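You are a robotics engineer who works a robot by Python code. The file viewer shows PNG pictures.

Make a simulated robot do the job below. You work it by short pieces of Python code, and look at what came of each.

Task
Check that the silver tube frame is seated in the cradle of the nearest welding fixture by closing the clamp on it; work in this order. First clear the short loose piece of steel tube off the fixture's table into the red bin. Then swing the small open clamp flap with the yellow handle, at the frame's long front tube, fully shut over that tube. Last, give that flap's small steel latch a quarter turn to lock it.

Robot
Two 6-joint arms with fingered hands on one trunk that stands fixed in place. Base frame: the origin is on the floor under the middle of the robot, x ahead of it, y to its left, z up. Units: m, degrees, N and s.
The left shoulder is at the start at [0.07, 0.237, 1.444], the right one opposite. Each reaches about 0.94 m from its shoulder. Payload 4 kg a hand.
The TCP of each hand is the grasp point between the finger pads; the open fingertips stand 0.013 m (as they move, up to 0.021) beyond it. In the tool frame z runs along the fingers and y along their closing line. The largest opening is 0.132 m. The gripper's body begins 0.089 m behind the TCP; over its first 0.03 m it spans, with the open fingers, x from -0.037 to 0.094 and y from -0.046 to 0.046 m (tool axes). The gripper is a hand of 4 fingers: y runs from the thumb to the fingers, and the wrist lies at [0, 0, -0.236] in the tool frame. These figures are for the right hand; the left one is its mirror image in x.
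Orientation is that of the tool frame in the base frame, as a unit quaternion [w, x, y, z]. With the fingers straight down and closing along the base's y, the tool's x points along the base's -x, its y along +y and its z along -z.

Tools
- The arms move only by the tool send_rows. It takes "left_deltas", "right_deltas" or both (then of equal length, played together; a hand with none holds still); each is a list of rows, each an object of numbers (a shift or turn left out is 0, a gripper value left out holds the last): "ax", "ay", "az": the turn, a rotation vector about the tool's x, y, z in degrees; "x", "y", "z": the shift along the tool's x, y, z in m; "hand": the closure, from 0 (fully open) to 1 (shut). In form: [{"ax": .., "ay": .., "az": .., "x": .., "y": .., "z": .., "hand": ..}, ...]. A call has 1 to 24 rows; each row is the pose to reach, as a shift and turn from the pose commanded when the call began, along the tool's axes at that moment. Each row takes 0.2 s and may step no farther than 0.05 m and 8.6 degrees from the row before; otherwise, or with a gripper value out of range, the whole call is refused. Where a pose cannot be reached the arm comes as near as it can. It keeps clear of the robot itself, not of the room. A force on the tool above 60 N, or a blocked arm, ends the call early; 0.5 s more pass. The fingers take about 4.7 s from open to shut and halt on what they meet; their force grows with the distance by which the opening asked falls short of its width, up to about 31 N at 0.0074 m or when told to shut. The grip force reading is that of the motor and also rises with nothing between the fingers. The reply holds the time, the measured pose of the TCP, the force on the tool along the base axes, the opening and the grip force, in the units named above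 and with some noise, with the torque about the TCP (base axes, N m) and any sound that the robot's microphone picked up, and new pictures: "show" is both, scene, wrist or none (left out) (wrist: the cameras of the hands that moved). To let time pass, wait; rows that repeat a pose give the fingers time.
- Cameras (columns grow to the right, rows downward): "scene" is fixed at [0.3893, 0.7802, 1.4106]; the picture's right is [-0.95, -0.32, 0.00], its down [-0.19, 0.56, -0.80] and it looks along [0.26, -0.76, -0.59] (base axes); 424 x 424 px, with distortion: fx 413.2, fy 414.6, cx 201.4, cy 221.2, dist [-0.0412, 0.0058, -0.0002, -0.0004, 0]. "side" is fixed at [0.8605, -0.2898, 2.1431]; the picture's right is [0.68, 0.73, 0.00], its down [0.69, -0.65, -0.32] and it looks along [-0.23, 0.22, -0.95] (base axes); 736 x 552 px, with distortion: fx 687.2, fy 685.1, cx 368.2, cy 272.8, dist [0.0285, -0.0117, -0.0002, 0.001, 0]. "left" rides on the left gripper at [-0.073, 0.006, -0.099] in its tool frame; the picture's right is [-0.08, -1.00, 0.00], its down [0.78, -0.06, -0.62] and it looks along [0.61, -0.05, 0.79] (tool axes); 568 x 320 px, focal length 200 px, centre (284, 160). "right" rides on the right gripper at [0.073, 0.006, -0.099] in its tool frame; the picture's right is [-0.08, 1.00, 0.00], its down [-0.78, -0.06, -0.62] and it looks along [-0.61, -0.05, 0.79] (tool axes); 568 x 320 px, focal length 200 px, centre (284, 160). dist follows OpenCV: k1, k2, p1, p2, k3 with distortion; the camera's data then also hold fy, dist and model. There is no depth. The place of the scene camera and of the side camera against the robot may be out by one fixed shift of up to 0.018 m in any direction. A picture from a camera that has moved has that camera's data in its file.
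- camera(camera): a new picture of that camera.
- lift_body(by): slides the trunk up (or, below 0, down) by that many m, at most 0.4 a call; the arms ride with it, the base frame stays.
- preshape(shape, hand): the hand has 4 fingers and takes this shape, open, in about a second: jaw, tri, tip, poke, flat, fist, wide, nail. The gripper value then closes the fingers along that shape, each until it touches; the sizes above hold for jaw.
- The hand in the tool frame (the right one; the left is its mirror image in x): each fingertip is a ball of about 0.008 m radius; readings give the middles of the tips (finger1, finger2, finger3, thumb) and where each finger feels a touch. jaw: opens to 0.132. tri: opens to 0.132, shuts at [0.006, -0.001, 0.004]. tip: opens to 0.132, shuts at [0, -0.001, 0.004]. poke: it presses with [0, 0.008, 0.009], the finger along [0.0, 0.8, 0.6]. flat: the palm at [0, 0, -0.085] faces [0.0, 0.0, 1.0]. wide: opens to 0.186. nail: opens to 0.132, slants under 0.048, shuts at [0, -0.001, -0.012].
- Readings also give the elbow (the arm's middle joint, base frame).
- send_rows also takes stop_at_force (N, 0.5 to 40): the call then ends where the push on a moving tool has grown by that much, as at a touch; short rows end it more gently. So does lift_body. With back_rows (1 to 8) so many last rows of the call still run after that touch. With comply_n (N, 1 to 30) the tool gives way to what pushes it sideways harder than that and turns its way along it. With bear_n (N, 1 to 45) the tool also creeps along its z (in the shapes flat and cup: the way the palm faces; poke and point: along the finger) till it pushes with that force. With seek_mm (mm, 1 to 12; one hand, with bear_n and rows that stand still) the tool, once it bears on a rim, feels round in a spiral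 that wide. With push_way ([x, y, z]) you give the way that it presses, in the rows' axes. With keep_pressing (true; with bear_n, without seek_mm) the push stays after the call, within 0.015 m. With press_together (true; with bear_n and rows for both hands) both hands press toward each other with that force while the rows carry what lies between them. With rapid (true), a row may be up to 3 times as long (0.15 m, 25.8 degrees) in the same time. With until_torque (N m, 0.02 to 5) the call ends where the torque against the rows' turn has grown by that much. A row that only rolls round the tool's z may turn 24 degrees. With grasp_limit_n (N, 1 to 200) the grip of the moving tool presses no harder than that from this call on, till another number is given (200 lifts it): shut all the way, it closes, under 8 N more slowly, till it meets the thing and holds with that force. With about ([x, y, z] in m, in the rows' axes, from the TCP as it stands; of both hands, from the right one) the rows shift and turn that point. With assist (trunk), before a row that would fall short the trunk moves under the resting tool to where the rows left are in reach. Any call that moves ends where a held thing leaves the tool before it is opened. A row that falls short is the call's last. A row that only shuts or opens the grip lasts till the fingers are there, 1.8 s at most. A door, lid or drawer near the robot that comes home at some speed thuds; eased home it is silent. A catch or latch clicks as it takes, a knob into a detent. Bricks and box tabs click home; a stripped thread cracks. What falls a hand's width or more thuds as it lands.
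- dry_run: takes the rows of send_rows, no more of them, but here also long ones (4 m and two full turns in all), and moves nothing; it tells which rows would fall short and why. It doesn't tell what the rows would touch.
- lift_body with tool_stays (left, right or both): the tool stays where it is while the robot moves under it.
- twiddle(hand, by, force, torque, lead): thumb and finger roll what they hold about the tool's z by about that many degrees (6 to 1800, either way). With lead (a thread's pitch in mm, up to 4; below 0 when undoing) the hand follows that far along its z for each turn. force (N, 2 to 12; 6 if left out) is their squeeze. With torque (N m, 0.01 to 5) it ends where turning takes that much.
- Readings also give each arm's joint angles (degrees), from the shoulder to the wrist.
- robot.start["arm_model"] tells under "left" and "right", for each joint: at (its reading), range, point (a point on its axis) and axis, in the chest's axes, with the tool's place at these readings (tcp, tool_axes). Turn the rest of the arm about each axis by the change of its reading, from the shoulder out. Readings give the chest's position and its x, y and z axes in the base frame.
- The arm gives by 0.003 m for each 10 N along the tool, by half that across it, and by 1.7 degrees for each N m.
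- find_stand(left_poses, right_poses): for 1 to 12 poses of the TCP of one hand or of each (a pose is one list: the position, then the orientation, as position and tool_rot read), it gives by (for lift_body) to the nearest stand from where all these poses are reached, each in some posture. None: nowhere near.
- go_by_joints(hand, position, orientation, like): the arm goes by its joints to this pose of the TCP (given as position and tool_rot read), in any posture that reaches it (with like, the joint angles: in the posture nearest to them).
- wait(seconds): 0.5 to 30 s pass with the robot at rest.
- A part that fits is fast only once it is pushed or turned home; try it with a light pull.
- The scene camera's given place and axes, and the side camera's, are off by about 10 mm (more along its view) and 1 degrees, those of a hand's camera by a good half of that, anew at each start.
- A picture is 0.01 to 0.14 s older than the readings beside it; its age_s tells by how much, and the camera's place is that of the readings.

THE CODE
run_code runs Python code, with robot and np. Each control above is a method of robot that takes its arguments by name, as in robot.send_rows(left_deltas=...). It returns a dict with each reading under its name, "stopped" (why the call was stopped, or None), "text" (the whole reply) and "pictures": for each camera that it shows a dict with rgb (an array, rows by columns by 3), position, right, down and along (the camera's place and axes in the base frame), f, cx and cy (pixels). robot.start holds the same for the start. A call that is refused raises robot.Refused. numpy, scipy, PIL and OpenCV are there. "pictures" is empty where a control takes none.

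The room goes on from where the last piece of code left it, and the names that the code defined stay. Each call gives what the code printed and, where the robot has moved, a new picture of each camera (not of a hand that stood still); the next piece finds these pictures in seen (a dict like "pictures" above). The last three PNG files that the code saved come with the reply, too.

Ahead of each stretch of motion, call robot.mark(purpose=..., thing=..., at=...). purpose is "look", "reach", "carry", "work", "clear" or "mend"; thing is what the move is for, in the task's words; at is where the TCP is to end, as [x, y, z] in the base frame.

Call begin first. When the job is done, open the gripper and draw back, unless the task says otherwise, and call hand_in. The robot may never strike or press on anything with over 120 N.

Request:
begin()

```text
The code runs in /workdir/runs/start0.
time_s: 0.0
left_position: [0.6742, 0.1471, 1.0465]
left_tool_rot: [-0.001, 0.0, 1.0, -0.001]
left_contact_force: [0.1, 0.7, -0.2]
left_torque: [-0.01, -0.01, -0.02]
left_grip_width: 0.1318
left_grip_force: 0.1
left_shape: jaw
left_fingertips: [[-0.0225, 0.0734, 0.0055], [-0.0007, 0.0742, 0.0039], [0.0234, 0.0739, 0.005], [0.0001, -0.076, 0.0047]]
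left_joint angles: [44.4, -9.4, 0.0, 62.4, -7.0, -107.0, 94.6]
left_elbow: [0.3404, 0.1771, 1.2118]
right_position: [0.542, -0.4033, 1.045]
right_tool_rot: [0.003, 0.001, 1.0, 0.001]
right_contact_force: [-0.2, 0.0, -0.1]
right_torque: [-0.03, -0.01, 0.05]
right_grip_width: 0.1321
right_grip_force: 0.1
right_shape: jaw
right_fingertips: [[0.0229, 0.0735, 0.0053], [0.0001, 0.0741, 0.0049], [-0.0236, 0.0732, 0.005], [-0.0007, -0.0752, 0.0045]]
right_joint angles: [22.3, 26.8, 0.0, 93.6, 27.7, -115.2, -88.1]
right_elbow: [0.2189, -0.3966, 1.1587]
trunk travel left (down, up): [-0.927, 0.013]
chest position: [-0.0003, 0.0007, 1.4429]
chest axes: [[1.0, -0.0002, -0.0004], [0.0002, 1.0, 0.0001], [0.0004, -0.0001, 1.0]]
at 0 s; pictures: scene, right, left, side
```

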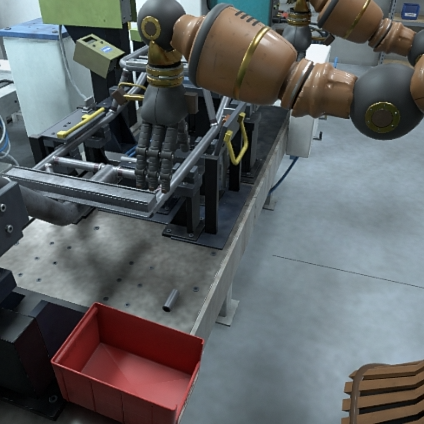

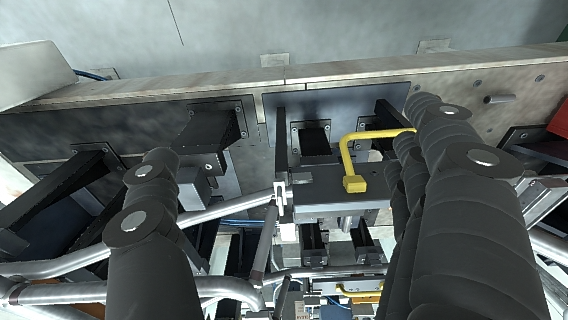

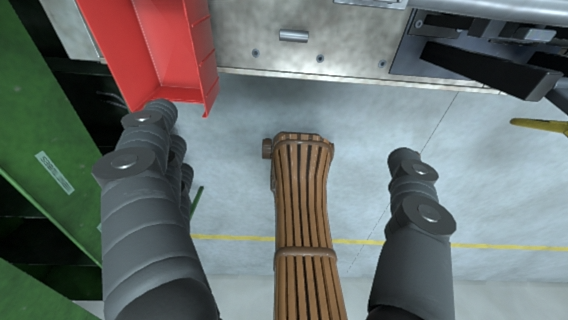

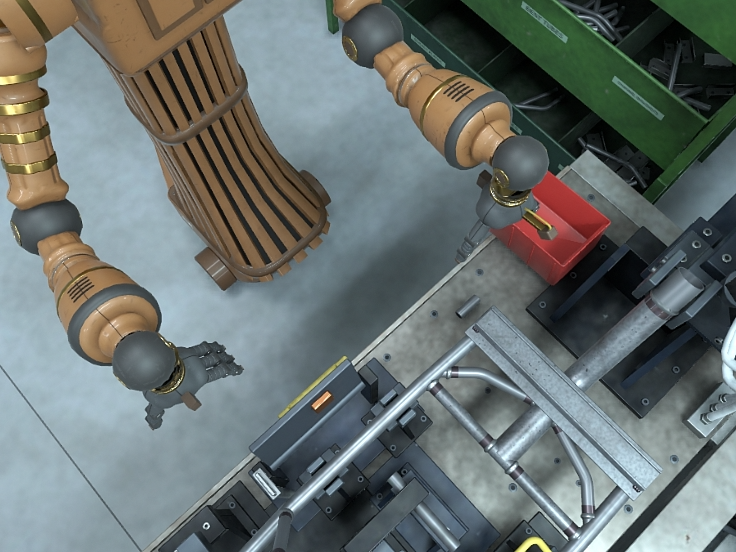

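```python
from PIL import Image
import cv2, json
print(robot.start.keys())
P=robot.start['pictures']
for k,v in P.items():
    print(k,{a:(b if a!='rgb' else b.shape) for a,b in v.items()})
    Image.fromarray(v['rgb']).save(f'{k}0.png')
print(robot.start['arm_model'])
def crop(p,box,s,name):
    im=Image.fromarray(p['rgb']).crop(box)
    im=im.resize((int(im.width*s),int(im.height*s)),Image.BICUBIC); im.save(name)
crop(P['side'],(230,330,450,552),5,'a.png')
crop(P['right'],(230,70,450,260),5,'b.png')
crop(P['scene'],(110,60,310,260),5,'c.png')
```

```text
dict_keys(['stopped', 'text', 'time_s', 'left_position', 'left_tool_rot', 'left_contact_force', 'left_torque', 'left_grip_width', 'left_grip_force', 'left_shape', 'left_fingertips', 'left_joint angles', 'left_elbow', 'right_position', 'right_tool_rot', 'right_contact_force', 'right_torque', 'right_grip_width', 'right_grip_force', 'right_shape', 'right_fingertips', 'right_joint angles', 'right_elbow', 'trunk travel left (down, up)', 'chest position', 'chest axes', 'pictures', 'arm_model'])
scene {'position': array([0.3893, 0.7802, 1.4106]), 'right': array([-0.9465, -0.3228,  0.    ]), 'down': array([-0.1921,  0.5631, -0.8038]), 'along': array([ 0.2595, -0.7607, -0.5949]), 'f': 413.2, 'cx': 201.4, 'cy': 221.2, 'fy': 414.6, 'dist': array([-0.0412,  0.0058, -0.0002, -0.0004,  0.    ]), 'model': 'radial', 'age_s': 0.094, 'rgb': (424, 424, 3)}
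right {'position': array([ 0.4682, -0.3966,  1.1437]), 'right': array([0.0785, 0.997 , 0.0026]), 'down': array([ 0.7815, -0.0632,  0.6208]), 'along': array([ 0.619 , -0.0467, -0.784 ]), 'f': 199.5, 'cx': 284.0, 'cy': 160.0, 'age_s': 0.116, 'rgb': (320, 568, 3)}
left {'position': array([0.7481, 0.1538, 1.1448]), 'right': array([ 7.890e-02, -9.969e-01,  7.000e-04]), 'down': array([-0.7851, -0.0617,  0.6163]), 'along': array([-0.6143, -0.0492, -0.7875]), 'f': 199.5, 'cx': 284.0, 'cy': 160.0, 'age_s': 0.102, 'rgb': (320, 568, 3)}
side {'position': array([ 0.8605, -0.2898,  2.1431]), 'right': array([0.6825, 0.7309, 0.    ]), 'down': array([ 0.6926, -0.6467, -0.3195]), 'along': array([-0.2336,  0.2181, -0.9476]), 'f': 687.2, 'cx': 368.2, 'cy': 272.8, 'fy': 685.1, 'dist': array([ 0.0285, -0.0117, -0.0002,  0.001 ,  0.    ]), 'model': 'radial', 'age_s': 0.101, 'rgb': (552, 736, 3)}
{'left': {'at': [44.38, -9.39, 0.0, 62.38, -7.0, -107.02, 94.57], 'range': [[-66.0, 170.0], [-23.0, 147.0], [0.0, 0.0], [2.0, 144.0], [-164.0, 164.0], [-115.0, 115.0], [-172.0, 172.0]], 'point': [[0.0695, 0.1639, 0.0003], [0.0695, 0.2368, 0.0003], [0.1437, 0.2193, -0.0755], [0.3392, 0.1783, -0.2305], [0.4522, 0.1655, -0.2281], [0.6736, 0.148, -0.16], [0.6736, 0.1479, -0.215]], 'axis': [[0.0, -1.0, 0.0001], [0.7144, 0.0, 0.6997], [0.0, 0.0, 0.0], [-0.1142, -0.9866, 0.1166], [-0.953, 0.0756, -0.2932], [-0.0792, -0.9969, 0.0002], [-0.0005, 0.0002, 1.0]], 'slides': [False, False, False, False, False, False, False], 'tcp': [0.6737, 0.1479, -0.3963], 'tool_axes': [[-1.0, -0.0005, -0.0005], [-0.0005, 1.0, -0.0002], [0.0005, -0.0002, -1.0]]}, 'right': {'at': [22.3, 26.85, 0.0, 93.59, 27.69, -115.16, -88.14], 'range': [[-66.0, 170.0], [-23.0, 147.0], [0.0, 0.0], [2.0, 144.0], [-164.0, 164.0], [-115.0, 115.0],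 [-172.0, 172.0]], 'point': [[0.0695, -0.1637, 0.0003], [0.0695, -0.2366, 0.0003], [0.1059, -0.2852, -0.0884], [0.2199, -0.3985, -0.2836], [0.3308, -0.4095, -0.2615], [0.5404, -0.4029, -0.1615], [0.5407, -0.4028, -0.2165]], 'axis': [[0.0, -1.0, 0.0001], [-0.9251, 0.0, -0.3798], [0.0, 0.0, 0.0], [-0.1715, -0.8922, 0.4178], [0.902, 0.0283, 0.4308], [0.0322, -0.9995, -0.0017], [0.0061, 0.0019, -1.0]], 'slides': [False, False, False, False, False, False, False], 'tcp': [0.5418, -0.4025, -0.3978], 'tool_axes': [[-1.0, 0.0003, -0.0061], [0.0002, 1.0, 0.0019], [0.0061, 0.0019, -1.0]]}}
at 0 s; pictures: a.png, b.png, c.png
```

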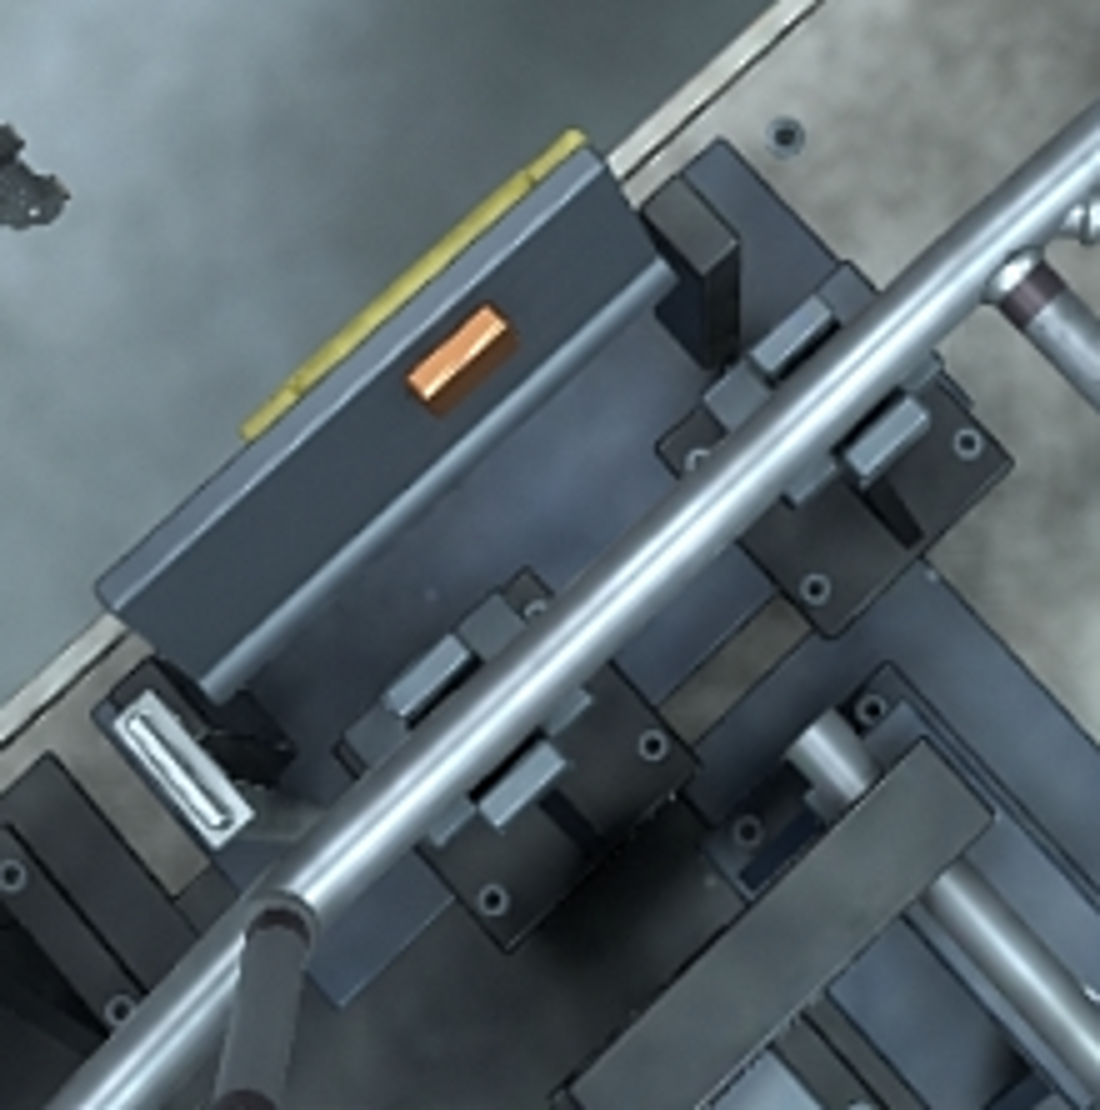

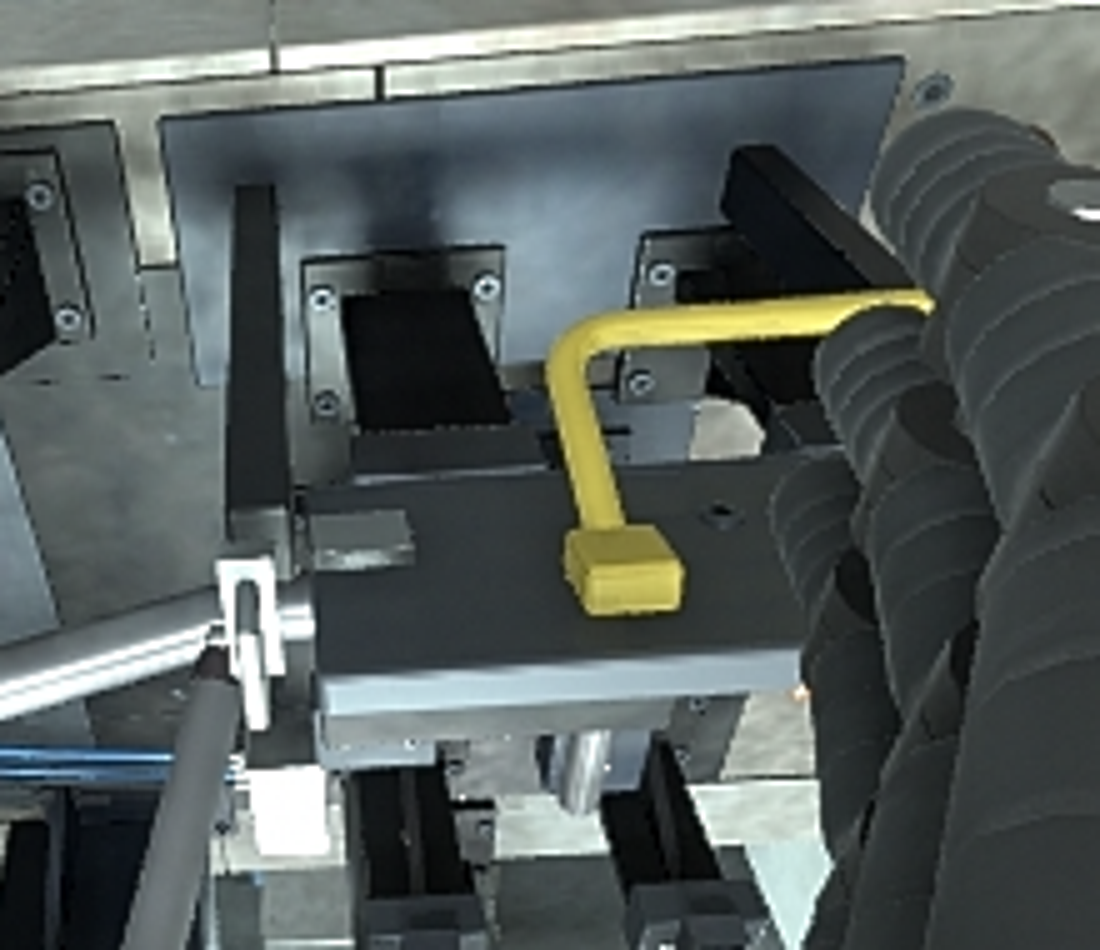

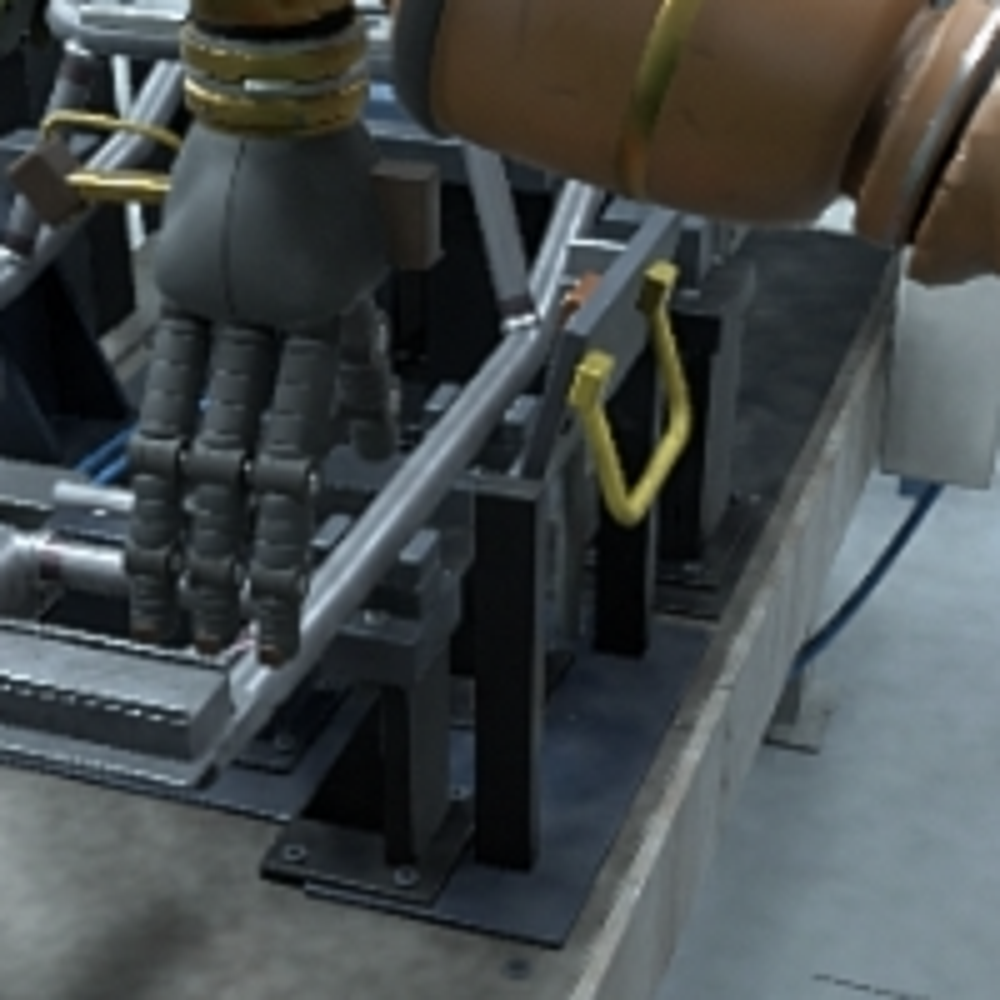

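```python
from scipy.spatial.transform import Rotation as Rot
def snap(cam,n=6):
    ims=[]
    for i in range(n):
        r=robot.camera(camera=cam); p=r['pictures'][cam]; ims.append(p['rgb'].astype(float))
    q=dict(p); q['rgb']=np.mean(ims,0).round().astype(np.uint8); return q
S0={c:snap(c) for c in ['scene','side','left','right']}
def ray(p,uv):
    K=np.array([[p['f'],0,p['cx']],[0,p.get('fy',p['f']),p['cy']],[0,0,1.]])
    d=np.array(p.get('dist',np.zeros(5)),float)
    x=cv2.undistortPoints(np.array([[uv]],float),K,d)[0,0]
    v=np.array(p['right'])*x[0]+np.array(p['down'])*x[1]+np.array(p['along'])
    return np.array(p['position'],float),v/np.linalg.norm(v)
def proj(p,X):
    K=np.array([[p['f'],0,p['cx']],[0,p.get('fy',p['f']),p['cy']],[0,0,1.]])
    d=np.array(p.get('dist',np.zeros(5)),float)
    X=np.atleast_2d(np.array(X,float))-p['position']
    C=np.c_[X@p['right'],X@p['down'],X@p['along']]
    return cv2.projectPoints(C,np.zeros(3),np.zeros(3),K,d)[0][:,0].squeeze()
def tri(*obs):
    A=np.zeros((3,3));b=np.zeros(3);rs=[]
    for p,uv in obs:
        o,v=ray(p,uv);M=np.eye(3)-np.outer(v,v);A+=M;b+=M@o;rs.append((o,M))
    X=np.linalg.solve(A,b)
    return X.round(4),[round(float(np.linalg.norm(M@(X-o))),4) for o,M in rs]
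def onz(p,uv,z):
    o,v=ray(p,uv);return (o+v*(z-o[2])/v[2]).round(4)
from PIL import ImageDraw
def crop(p,box,s,name,step=10,gamma=1.0,pts=None):
    a=(255*(p['rgb']/255.)**gamma).astype(np.uint8)
    im=Image.fromarray(a).crop(box)
    im=im.resize((int(im.width*s),int(im.height*s)),Image.BICUBIC)
    d=ImageDraw.Draw(im)
    for u in range((box[0]//step+1)*step,box[2],step):
        x=(u-box[0]+.5)*s; d.line([(x,0),(x,8)],fill=(0,255,0)); d.text((x-8,9),str(u),fill=(0,255,0))
        for v in range((box[1]//step+1)*step,box[3],step):
            y=(v-box[1]+.5)*s; d.ellipse([x-1,y-1,x+1,y+1],fill=(0,255,0))
    for v in range((box[1]//step+1)*step,box[3],step):
        y=(v-box[1]+.5)*s; d.line([(0,y),(8,y)],fill=(0,255,0)); d.text((10,y-5),str(v),fill=(0,255,0))
    if pts is not None:
        for u,v in np.atleast_2d(pts):
            x=(u-box[0]+.5)*s;y=(v-box[1]+.5)*s; d.ellipse([x-3,y-3,x+3,y+3],outline=(255,0,255))
    im.save(name)
crop(S0['side'],(430,250,530,340),10,'a.png')
crop(S0['left'],(230,0,400,100),6,'b.png')
crop(S0['scene'],(120,230,230,340),9,'c.png')
```

```text
at 0 s; pictures: a.png, b.png, c.png
```

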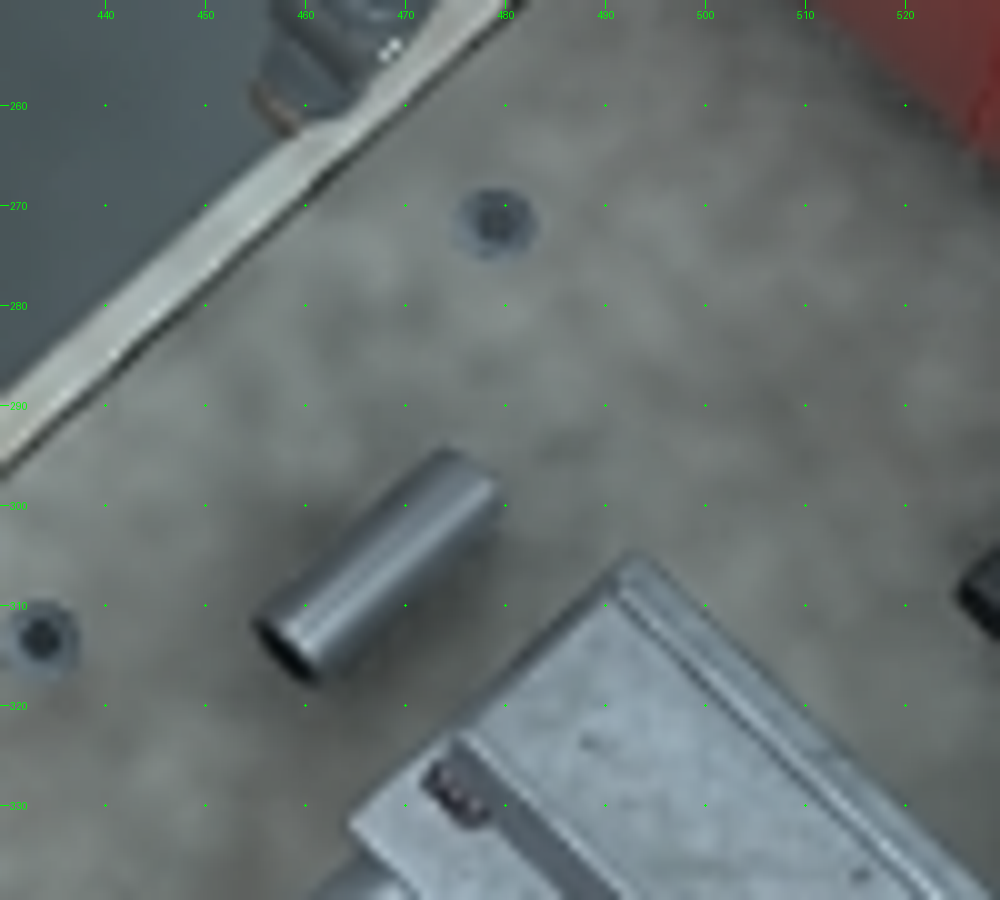

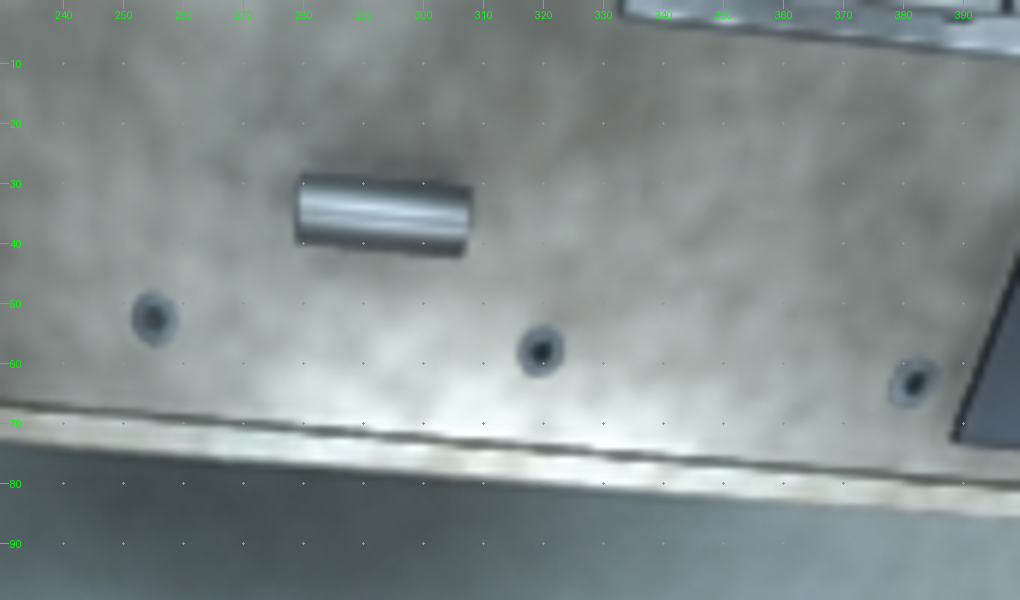

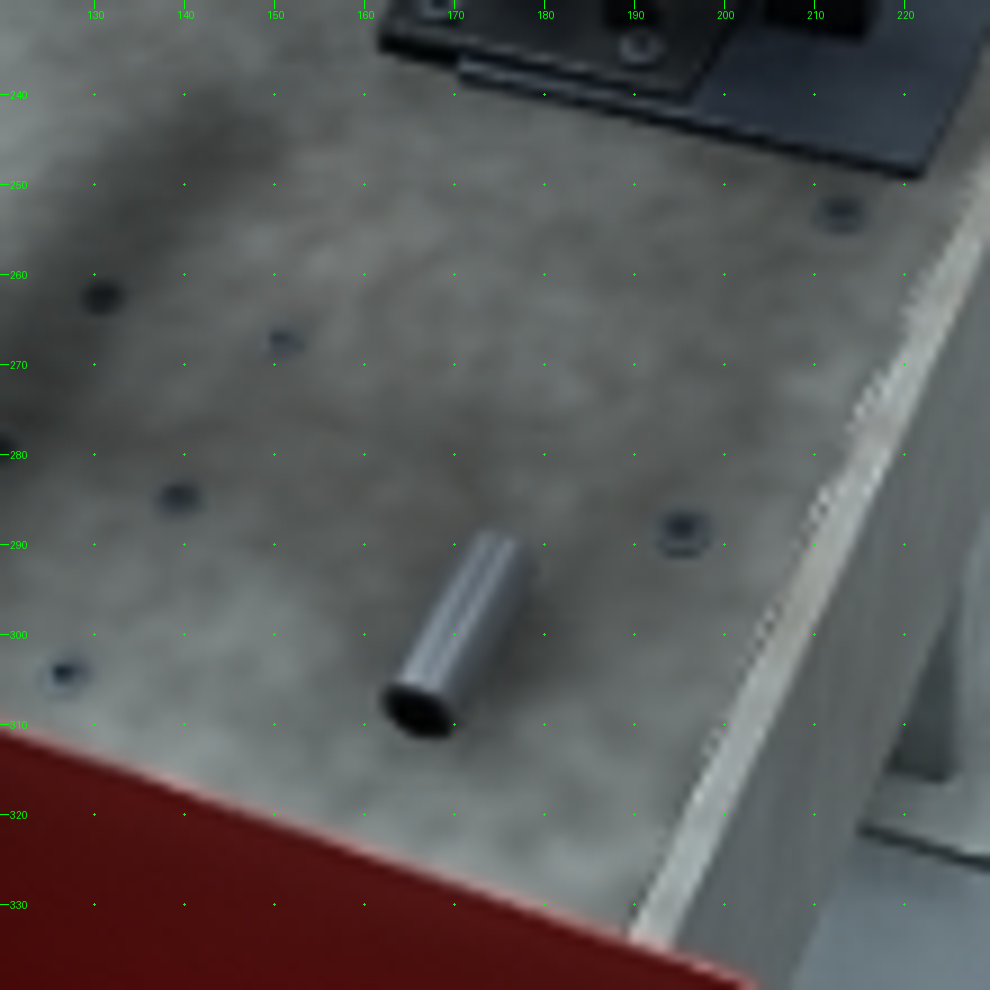

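```python
crop(S0['right'],(400,50,568,170),6,'a.png')
crop(S0['side'],(320,330,450,460),8,'b.png',gamma=.7)
crop(S0['left'],(370,0,568,150),5.5,'c.png',gamma=.7)
print(tri((S0['side'],(479.2,271.7)),(S0['left'],(255.2,52.5))))
print(tri((S0['side'],(433.5,313.3)),(S0['left'],(319.6,58)),(S0['scene'],(195.3,288.3))))
print(tri((S0['side'],(386.7,356.6)),(S0['left'],(381.8,63.2)),(S0['scene'],(213,253))))
```

```text
(array([0.6814, 0.1958, 0.7784]), [0.0004, 0.0004])
(array([0.6558, 0.0806, 0.6521]), [0.0158, 0.0145, 0.0123])
(array([ 0.6556, -0.0616,  0.6553]), [0.0137, 0.0134, 0.0146])
at 0 s; pictures: a.png, b.png, c.png
```

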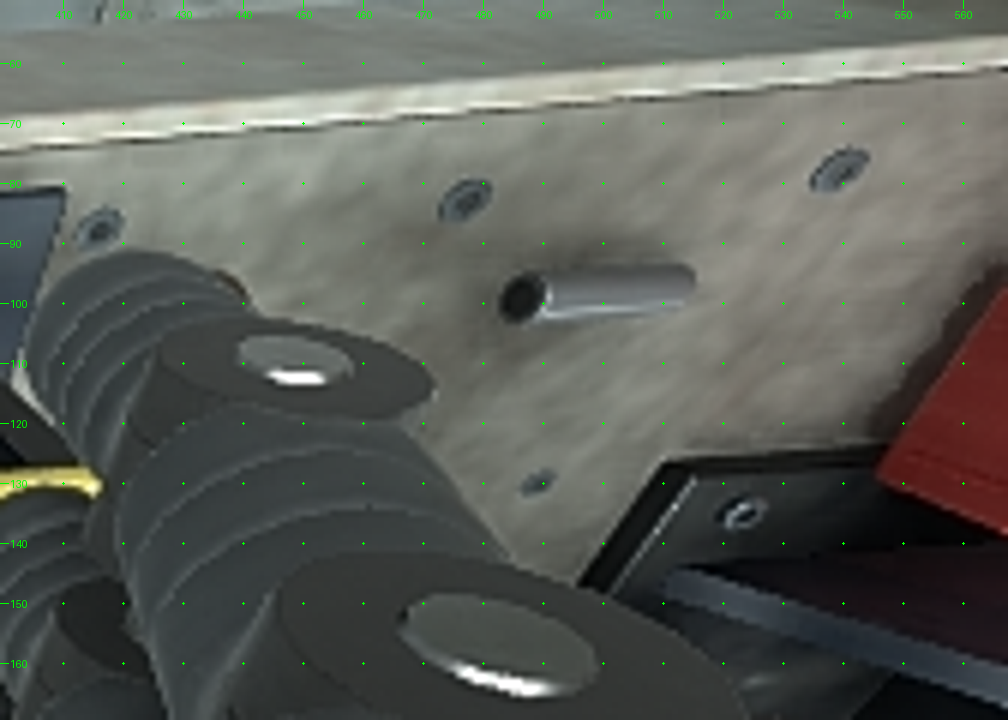

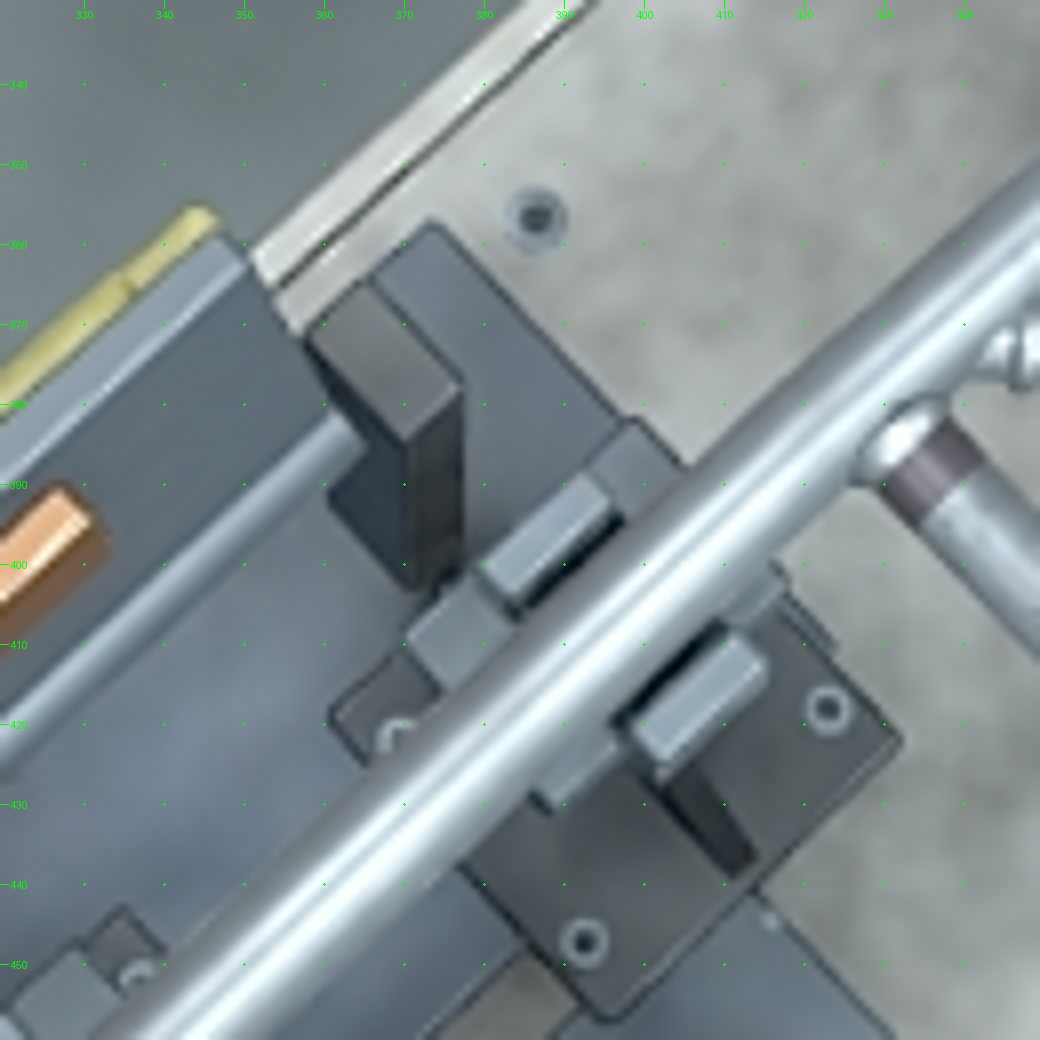

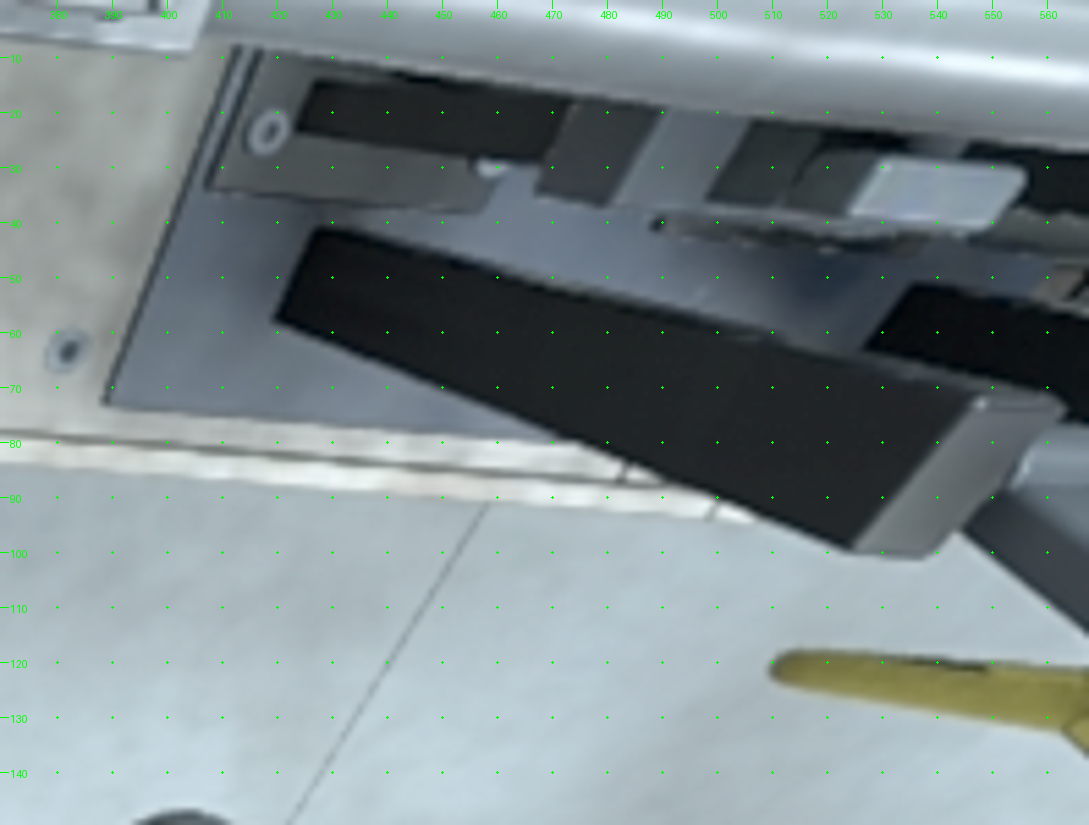

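```python
crop(S0['right'],(255,75,425,245),6.5,'a.png',gamma=.7)
crop(S0['side'],(235,420,375,545),8,'b.png',gamma=.7)
crop(S0['scene'],(155,95,275,260),7,'c.png',gamma=.6)
```

```text
at 0 s; pictures: a.png, b.png, c.png
```

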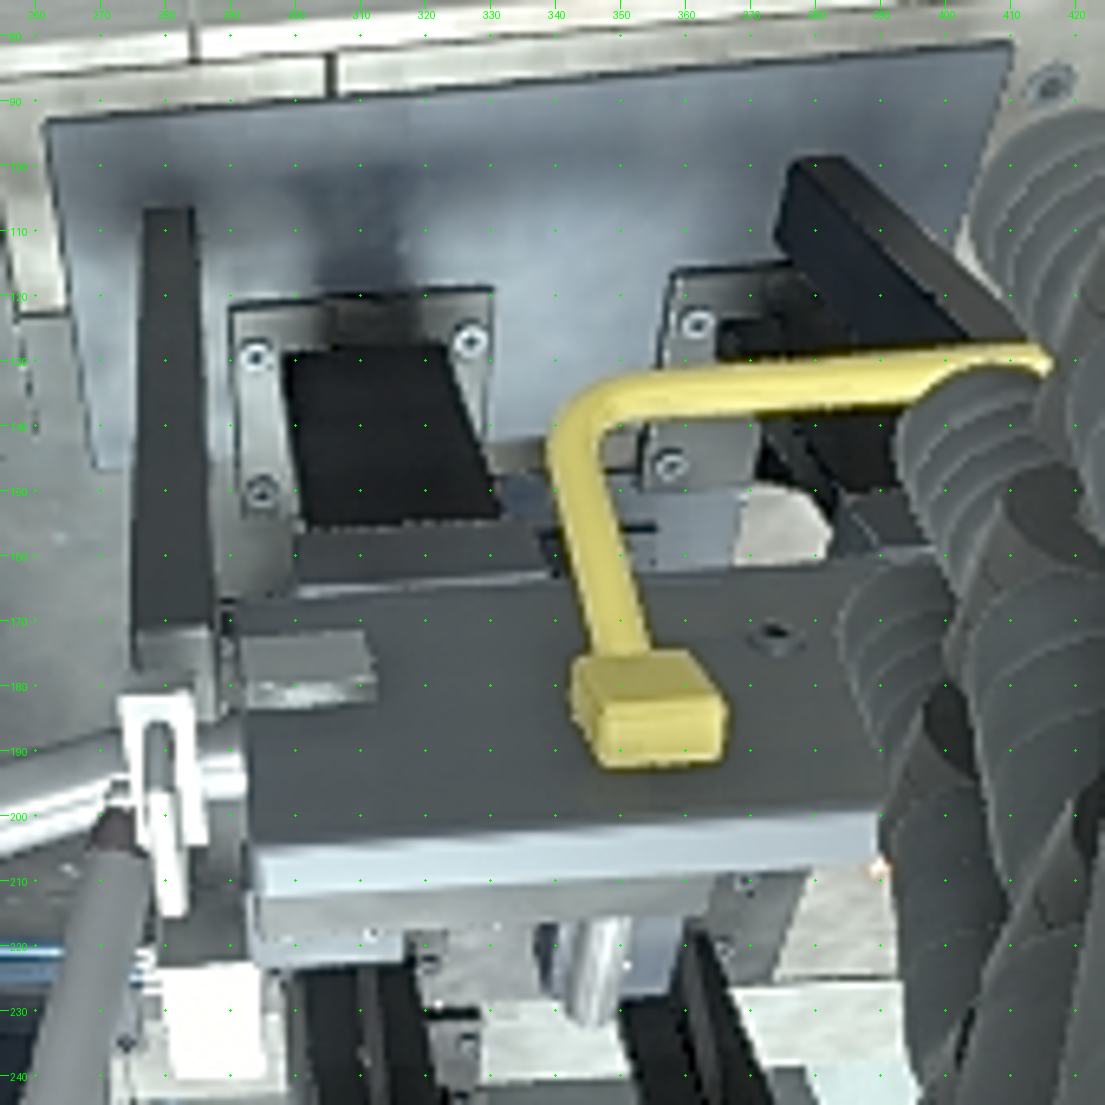

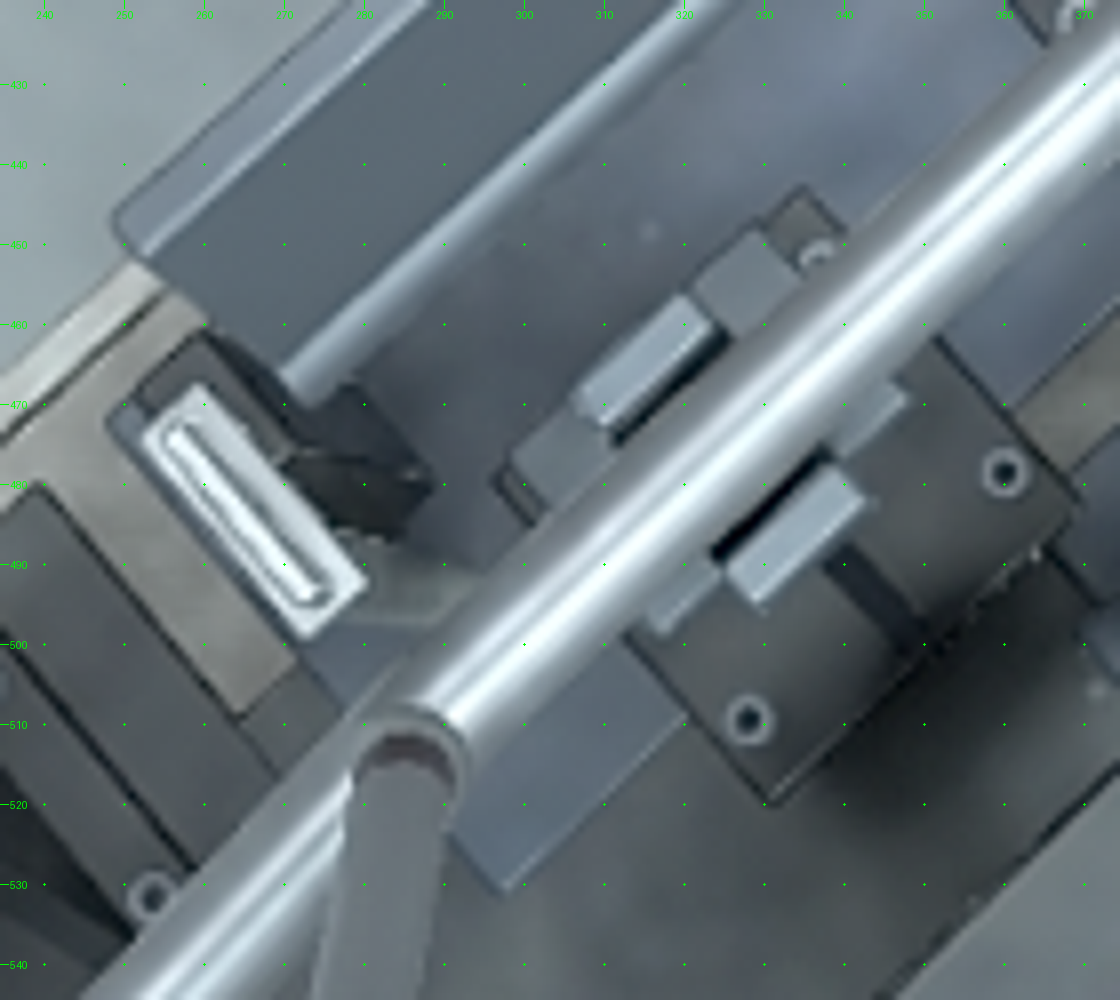

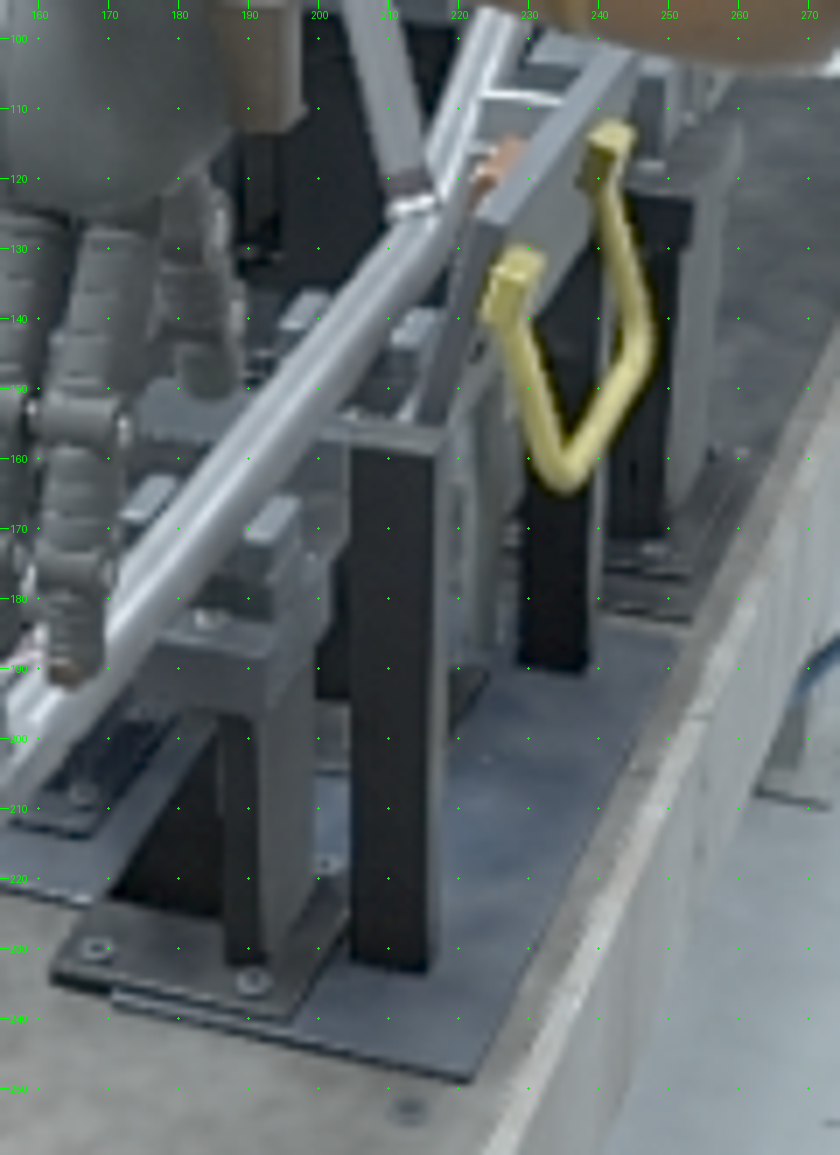

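```python
from scipy.optimize import least_squares
obs={
'h1':dict(side=(479.2,271.7),left=(255.2,52.5),right=(539.3,77.8)),
'h2':dict(side=(433.5,313.3),left=(319.6,58),scene=(195.3,288.6),right=(476.9,82.8)),
'h3':dict(side=(386.5,356.7),left=(381.8,63.2),scene=(213,253),right=(415.9,87.4)),
'pfl':dict(side=(373.5,357),left=(388.7,72.8),scene=(221.5,248.3),right=(410.2,81)),
'pfr':dict(side=(247.8,472),right=(261.7,93)),
's1':dict(left=(418.4,23.3),scene=(190.6,234.6)),
's2':dict(side=(422.9,418.1),scene=(168.2,229.9)),
's3':dict(side=(392.4,447.2),right=(357.7,146)),
's4':dict(side=(369.5,422.2),right=(361.9,124.5),scene=(201,218)),
's5':dict(side=(336.8,452.3),right=(327,127)),
's6':dict(side=(328,509.4),right=(294.8,150)),
'tfl':dict(side=(365,364.3),left=(524.5,99.8),scene=(216.5,159.3)),
'trl':dict(side=(377.2,377.7),left=(547.5,71.3),scene=(204.5,158)),
'trr':dict(side=(370,384.8),left=(563,72.5)),
'tfr':dict(side=(357.5,371.5),left=(537.5,101)),
'tubeA':dict(side=(458,314.7),right=(486.3,99.2),left=(307.7,36.3)),
'tubeB':dict(scene=(166,308.5),left=(279,34.2),side=(476.7,297)),
}
def adj(p,d):
    q=dict(p);R=Rot.from_rotvec(d[3:]).as_matrix()
    q['position']=np.array(p['position'])+d[:3]
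    for k in ['right','down','along']: q[k]=R@np.array(p[k])
    return q
def Rq(q): return Rot.from_quat([q[1],q[2],q[3],q[0]])
st=robot.start
def tips(r,h): return np.array(r[h+'_position'])+Rq(r[h+'_tool_rot']).apply(np.array(r[h+'_fingertips']))
cams=['scene','side','left','right']
sig={'scene':(.012,1),'side':(.012,1),'left':(.004,.5),'right':(.004,.5)}
names=list(obs)
def res(x):
    r=[];C={}
    for i,c in enumerate(cams):
        d=x[6*i:6*i+6];C[c]=adj(S0[c],d)
        r+=list(d[:3]/sig[c][0])+list(np.degrees(d[3:])/sig[c][1])
    X=x[24:].reshape(-1,3)
    for n,Xi in zip(names,X):
        for c,uv in obs[n].items(): r+=list((proj(C[c],Xi)-uv)/.5)
    r+=[(X[0,2]-X[1,2])/.0005,(X[0,2]-X[2,2])/.0005,(X[3,2]-X[4,2])/.0005]
    r+=[(X[5,2]-X[k,2])/.001 for k in range(6,11)]
    return np.array(r)
x0=np.r_[np.zeros(24),np.concatenate([tri(*[(S0[c],uv) for c,uv in obs[n].items()])[0] for n in names])]
so=least_squares(res,x0);print(so.cost)
C0={c:adj(S0[c],so.x[6*i:6*i+6]) for i,c in enumerate(cams)}
D={c:so.x[6*i:6*i+6] for i,c in enumerate(cams)}
for c in cams: print(c,D[c][:3].round(4),np.degrees(D[c][3:]).round(2))
for n,X in zip(names,so.x[24:].reshape(-1,3)): print(n,X.round(4))
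crop(C0['side'],(130,320,260,440),8,'a.png',gamma=.7,pts=proj(C0['side'],tips(st,'right')))
crop(C0['scene'],(115,100,215,205),9,'b.png',gamma=.7,pts=proj(C0['scene'],tips(st,'left')))
crop(C0['side'],(440,150,630,300),6,'c.png',gamma=.7,pts=proj(C0['side'],tips(st,'left')))
```

```text
5.153746044375836
scene [ 0.0014 -0.0076 -0.0005] [-0.31 -0.31  0.5 ]
side [ 0.0004 -0.0049  0.0055] [-0.96  0.13  0.27]
left [-0.0002  0.0009  0.0013] [-0.1  -0.07 -0.22]
right [ 0.      0.0005 -0.0019] [0.3  0.14 0.01]
h1 [0.6584 0.2111 0.6457]
h2 [0.6579 0.0655 0.6457]
h3 [ 0.6578 -0.0802  0.6458]
pfl [ 0.6394 -0.1021  0.651 ]
pfr [ 0.6389 -0.4612  0.651 ]
s1 [ 0.7382 -0.1158  0.6659]
s2 [ 0.8092 -0.1167  0.6657]
s3 [ 0.8087 -0.2056  0.6659]
s4 [ 0.7384 -0.2054  0.6659]
s5 [ 0.7379 -0.2978  0.6662]
s6 [ 0.8086 -0.3866  0.6657]
tfl [ 0.676  -0.1552  0.9022]
trl [ 0.7096 -0.1556  0.901 ]
trr [ 0.7099 -0.1739  0.9017]
tfr [ 0.6758 -0.174   0.9012]
tubeA [0.6986 0.1002 0.6568]
tubeB [0.6981 0.1605 0.6553]
at 0 s; pictures: a.png, b.png, c.png
```

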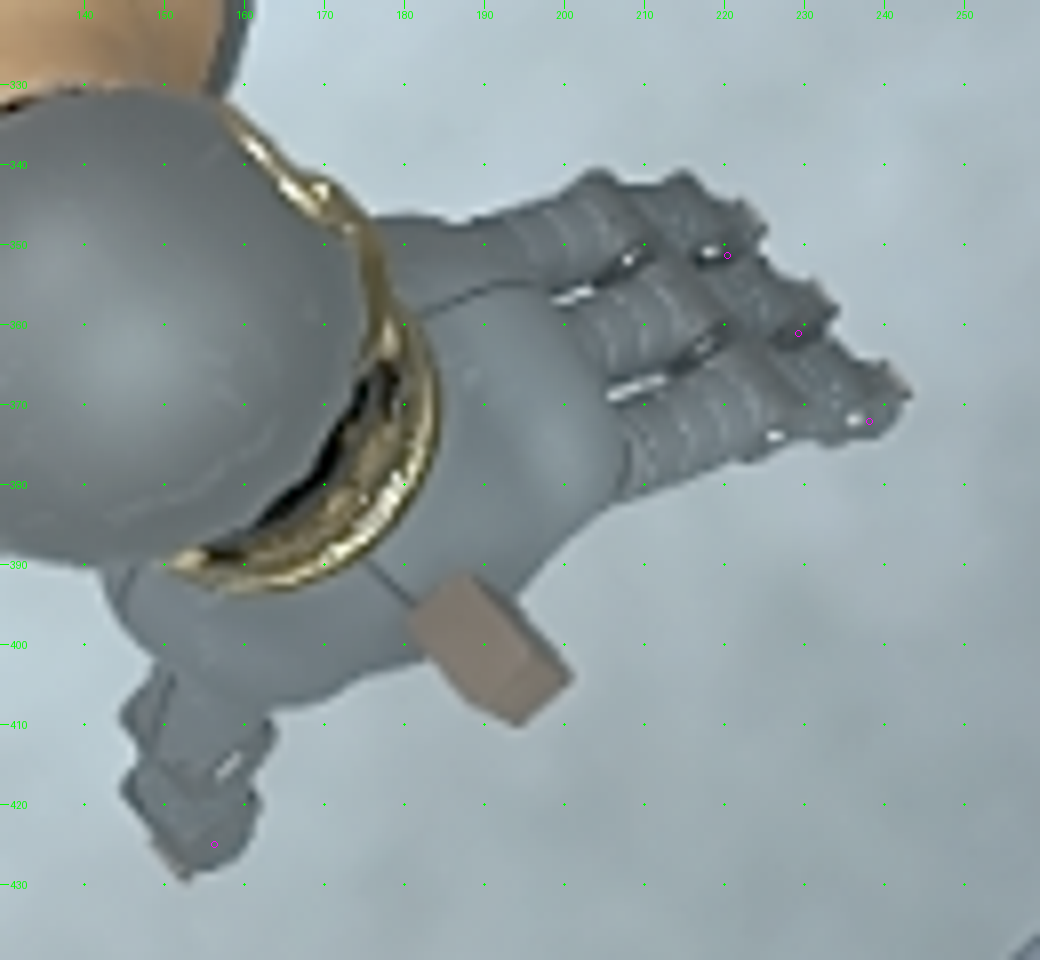

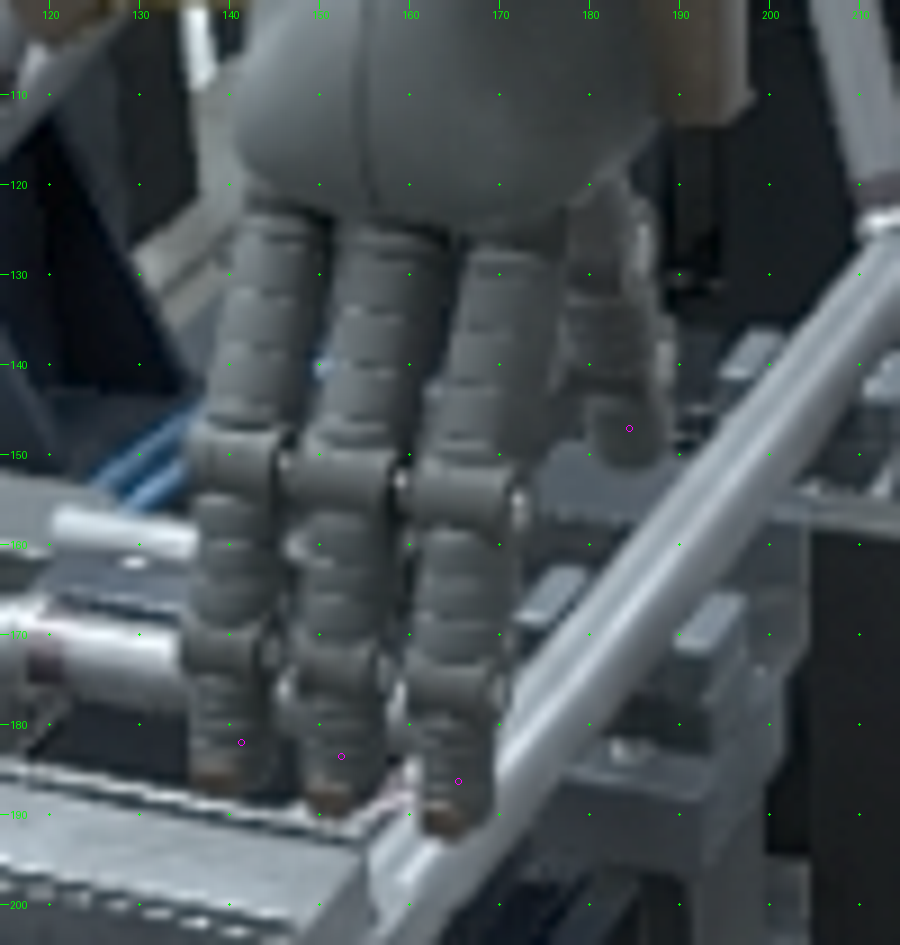

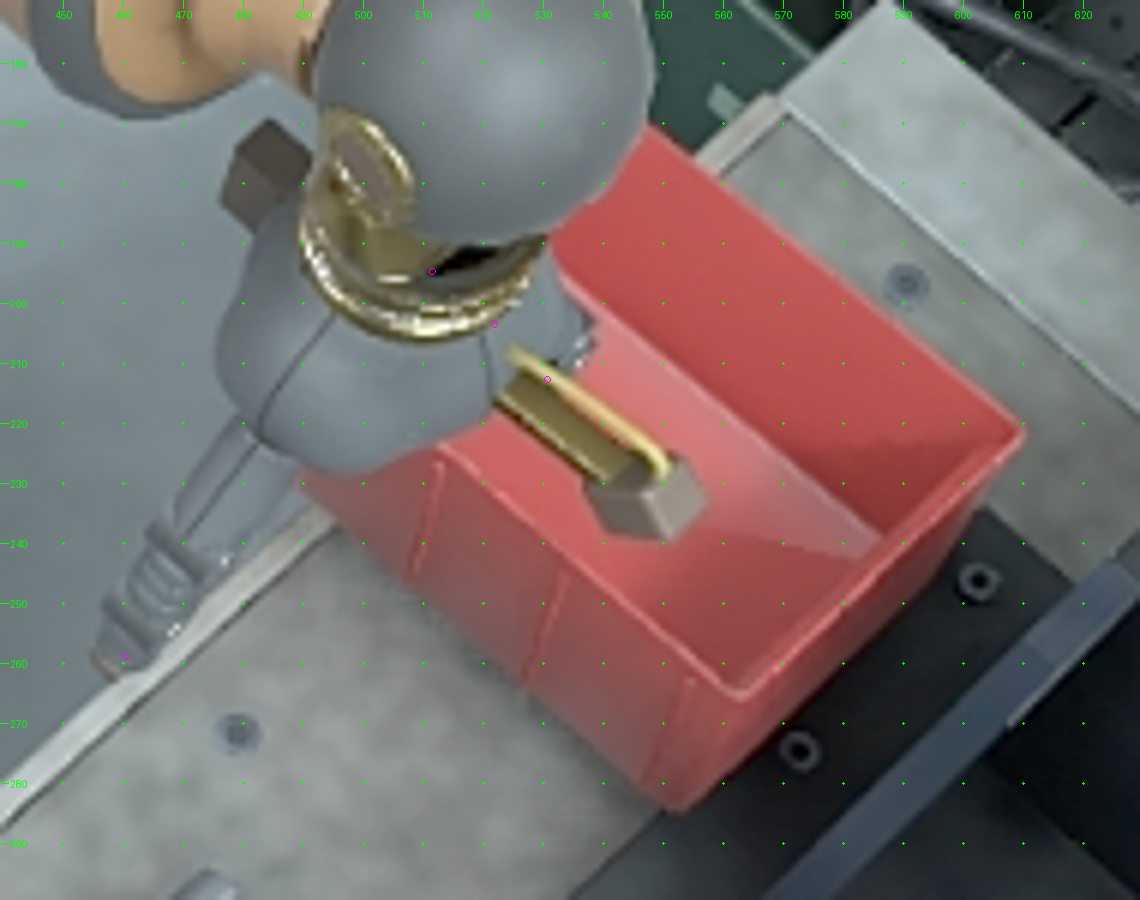

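```python
crop(C0['scene'],(30,285,220,424),6,'a.png',gamma=.7)
crop(C0['left'],(60,0,240,130),6,'b.png',gamma=.7)
crop(C0['side'],(240,345,380,480),8,'c.png',gamma=.7)
```

```text
at 0 s; pictures: a.png, b.png, c.png
```

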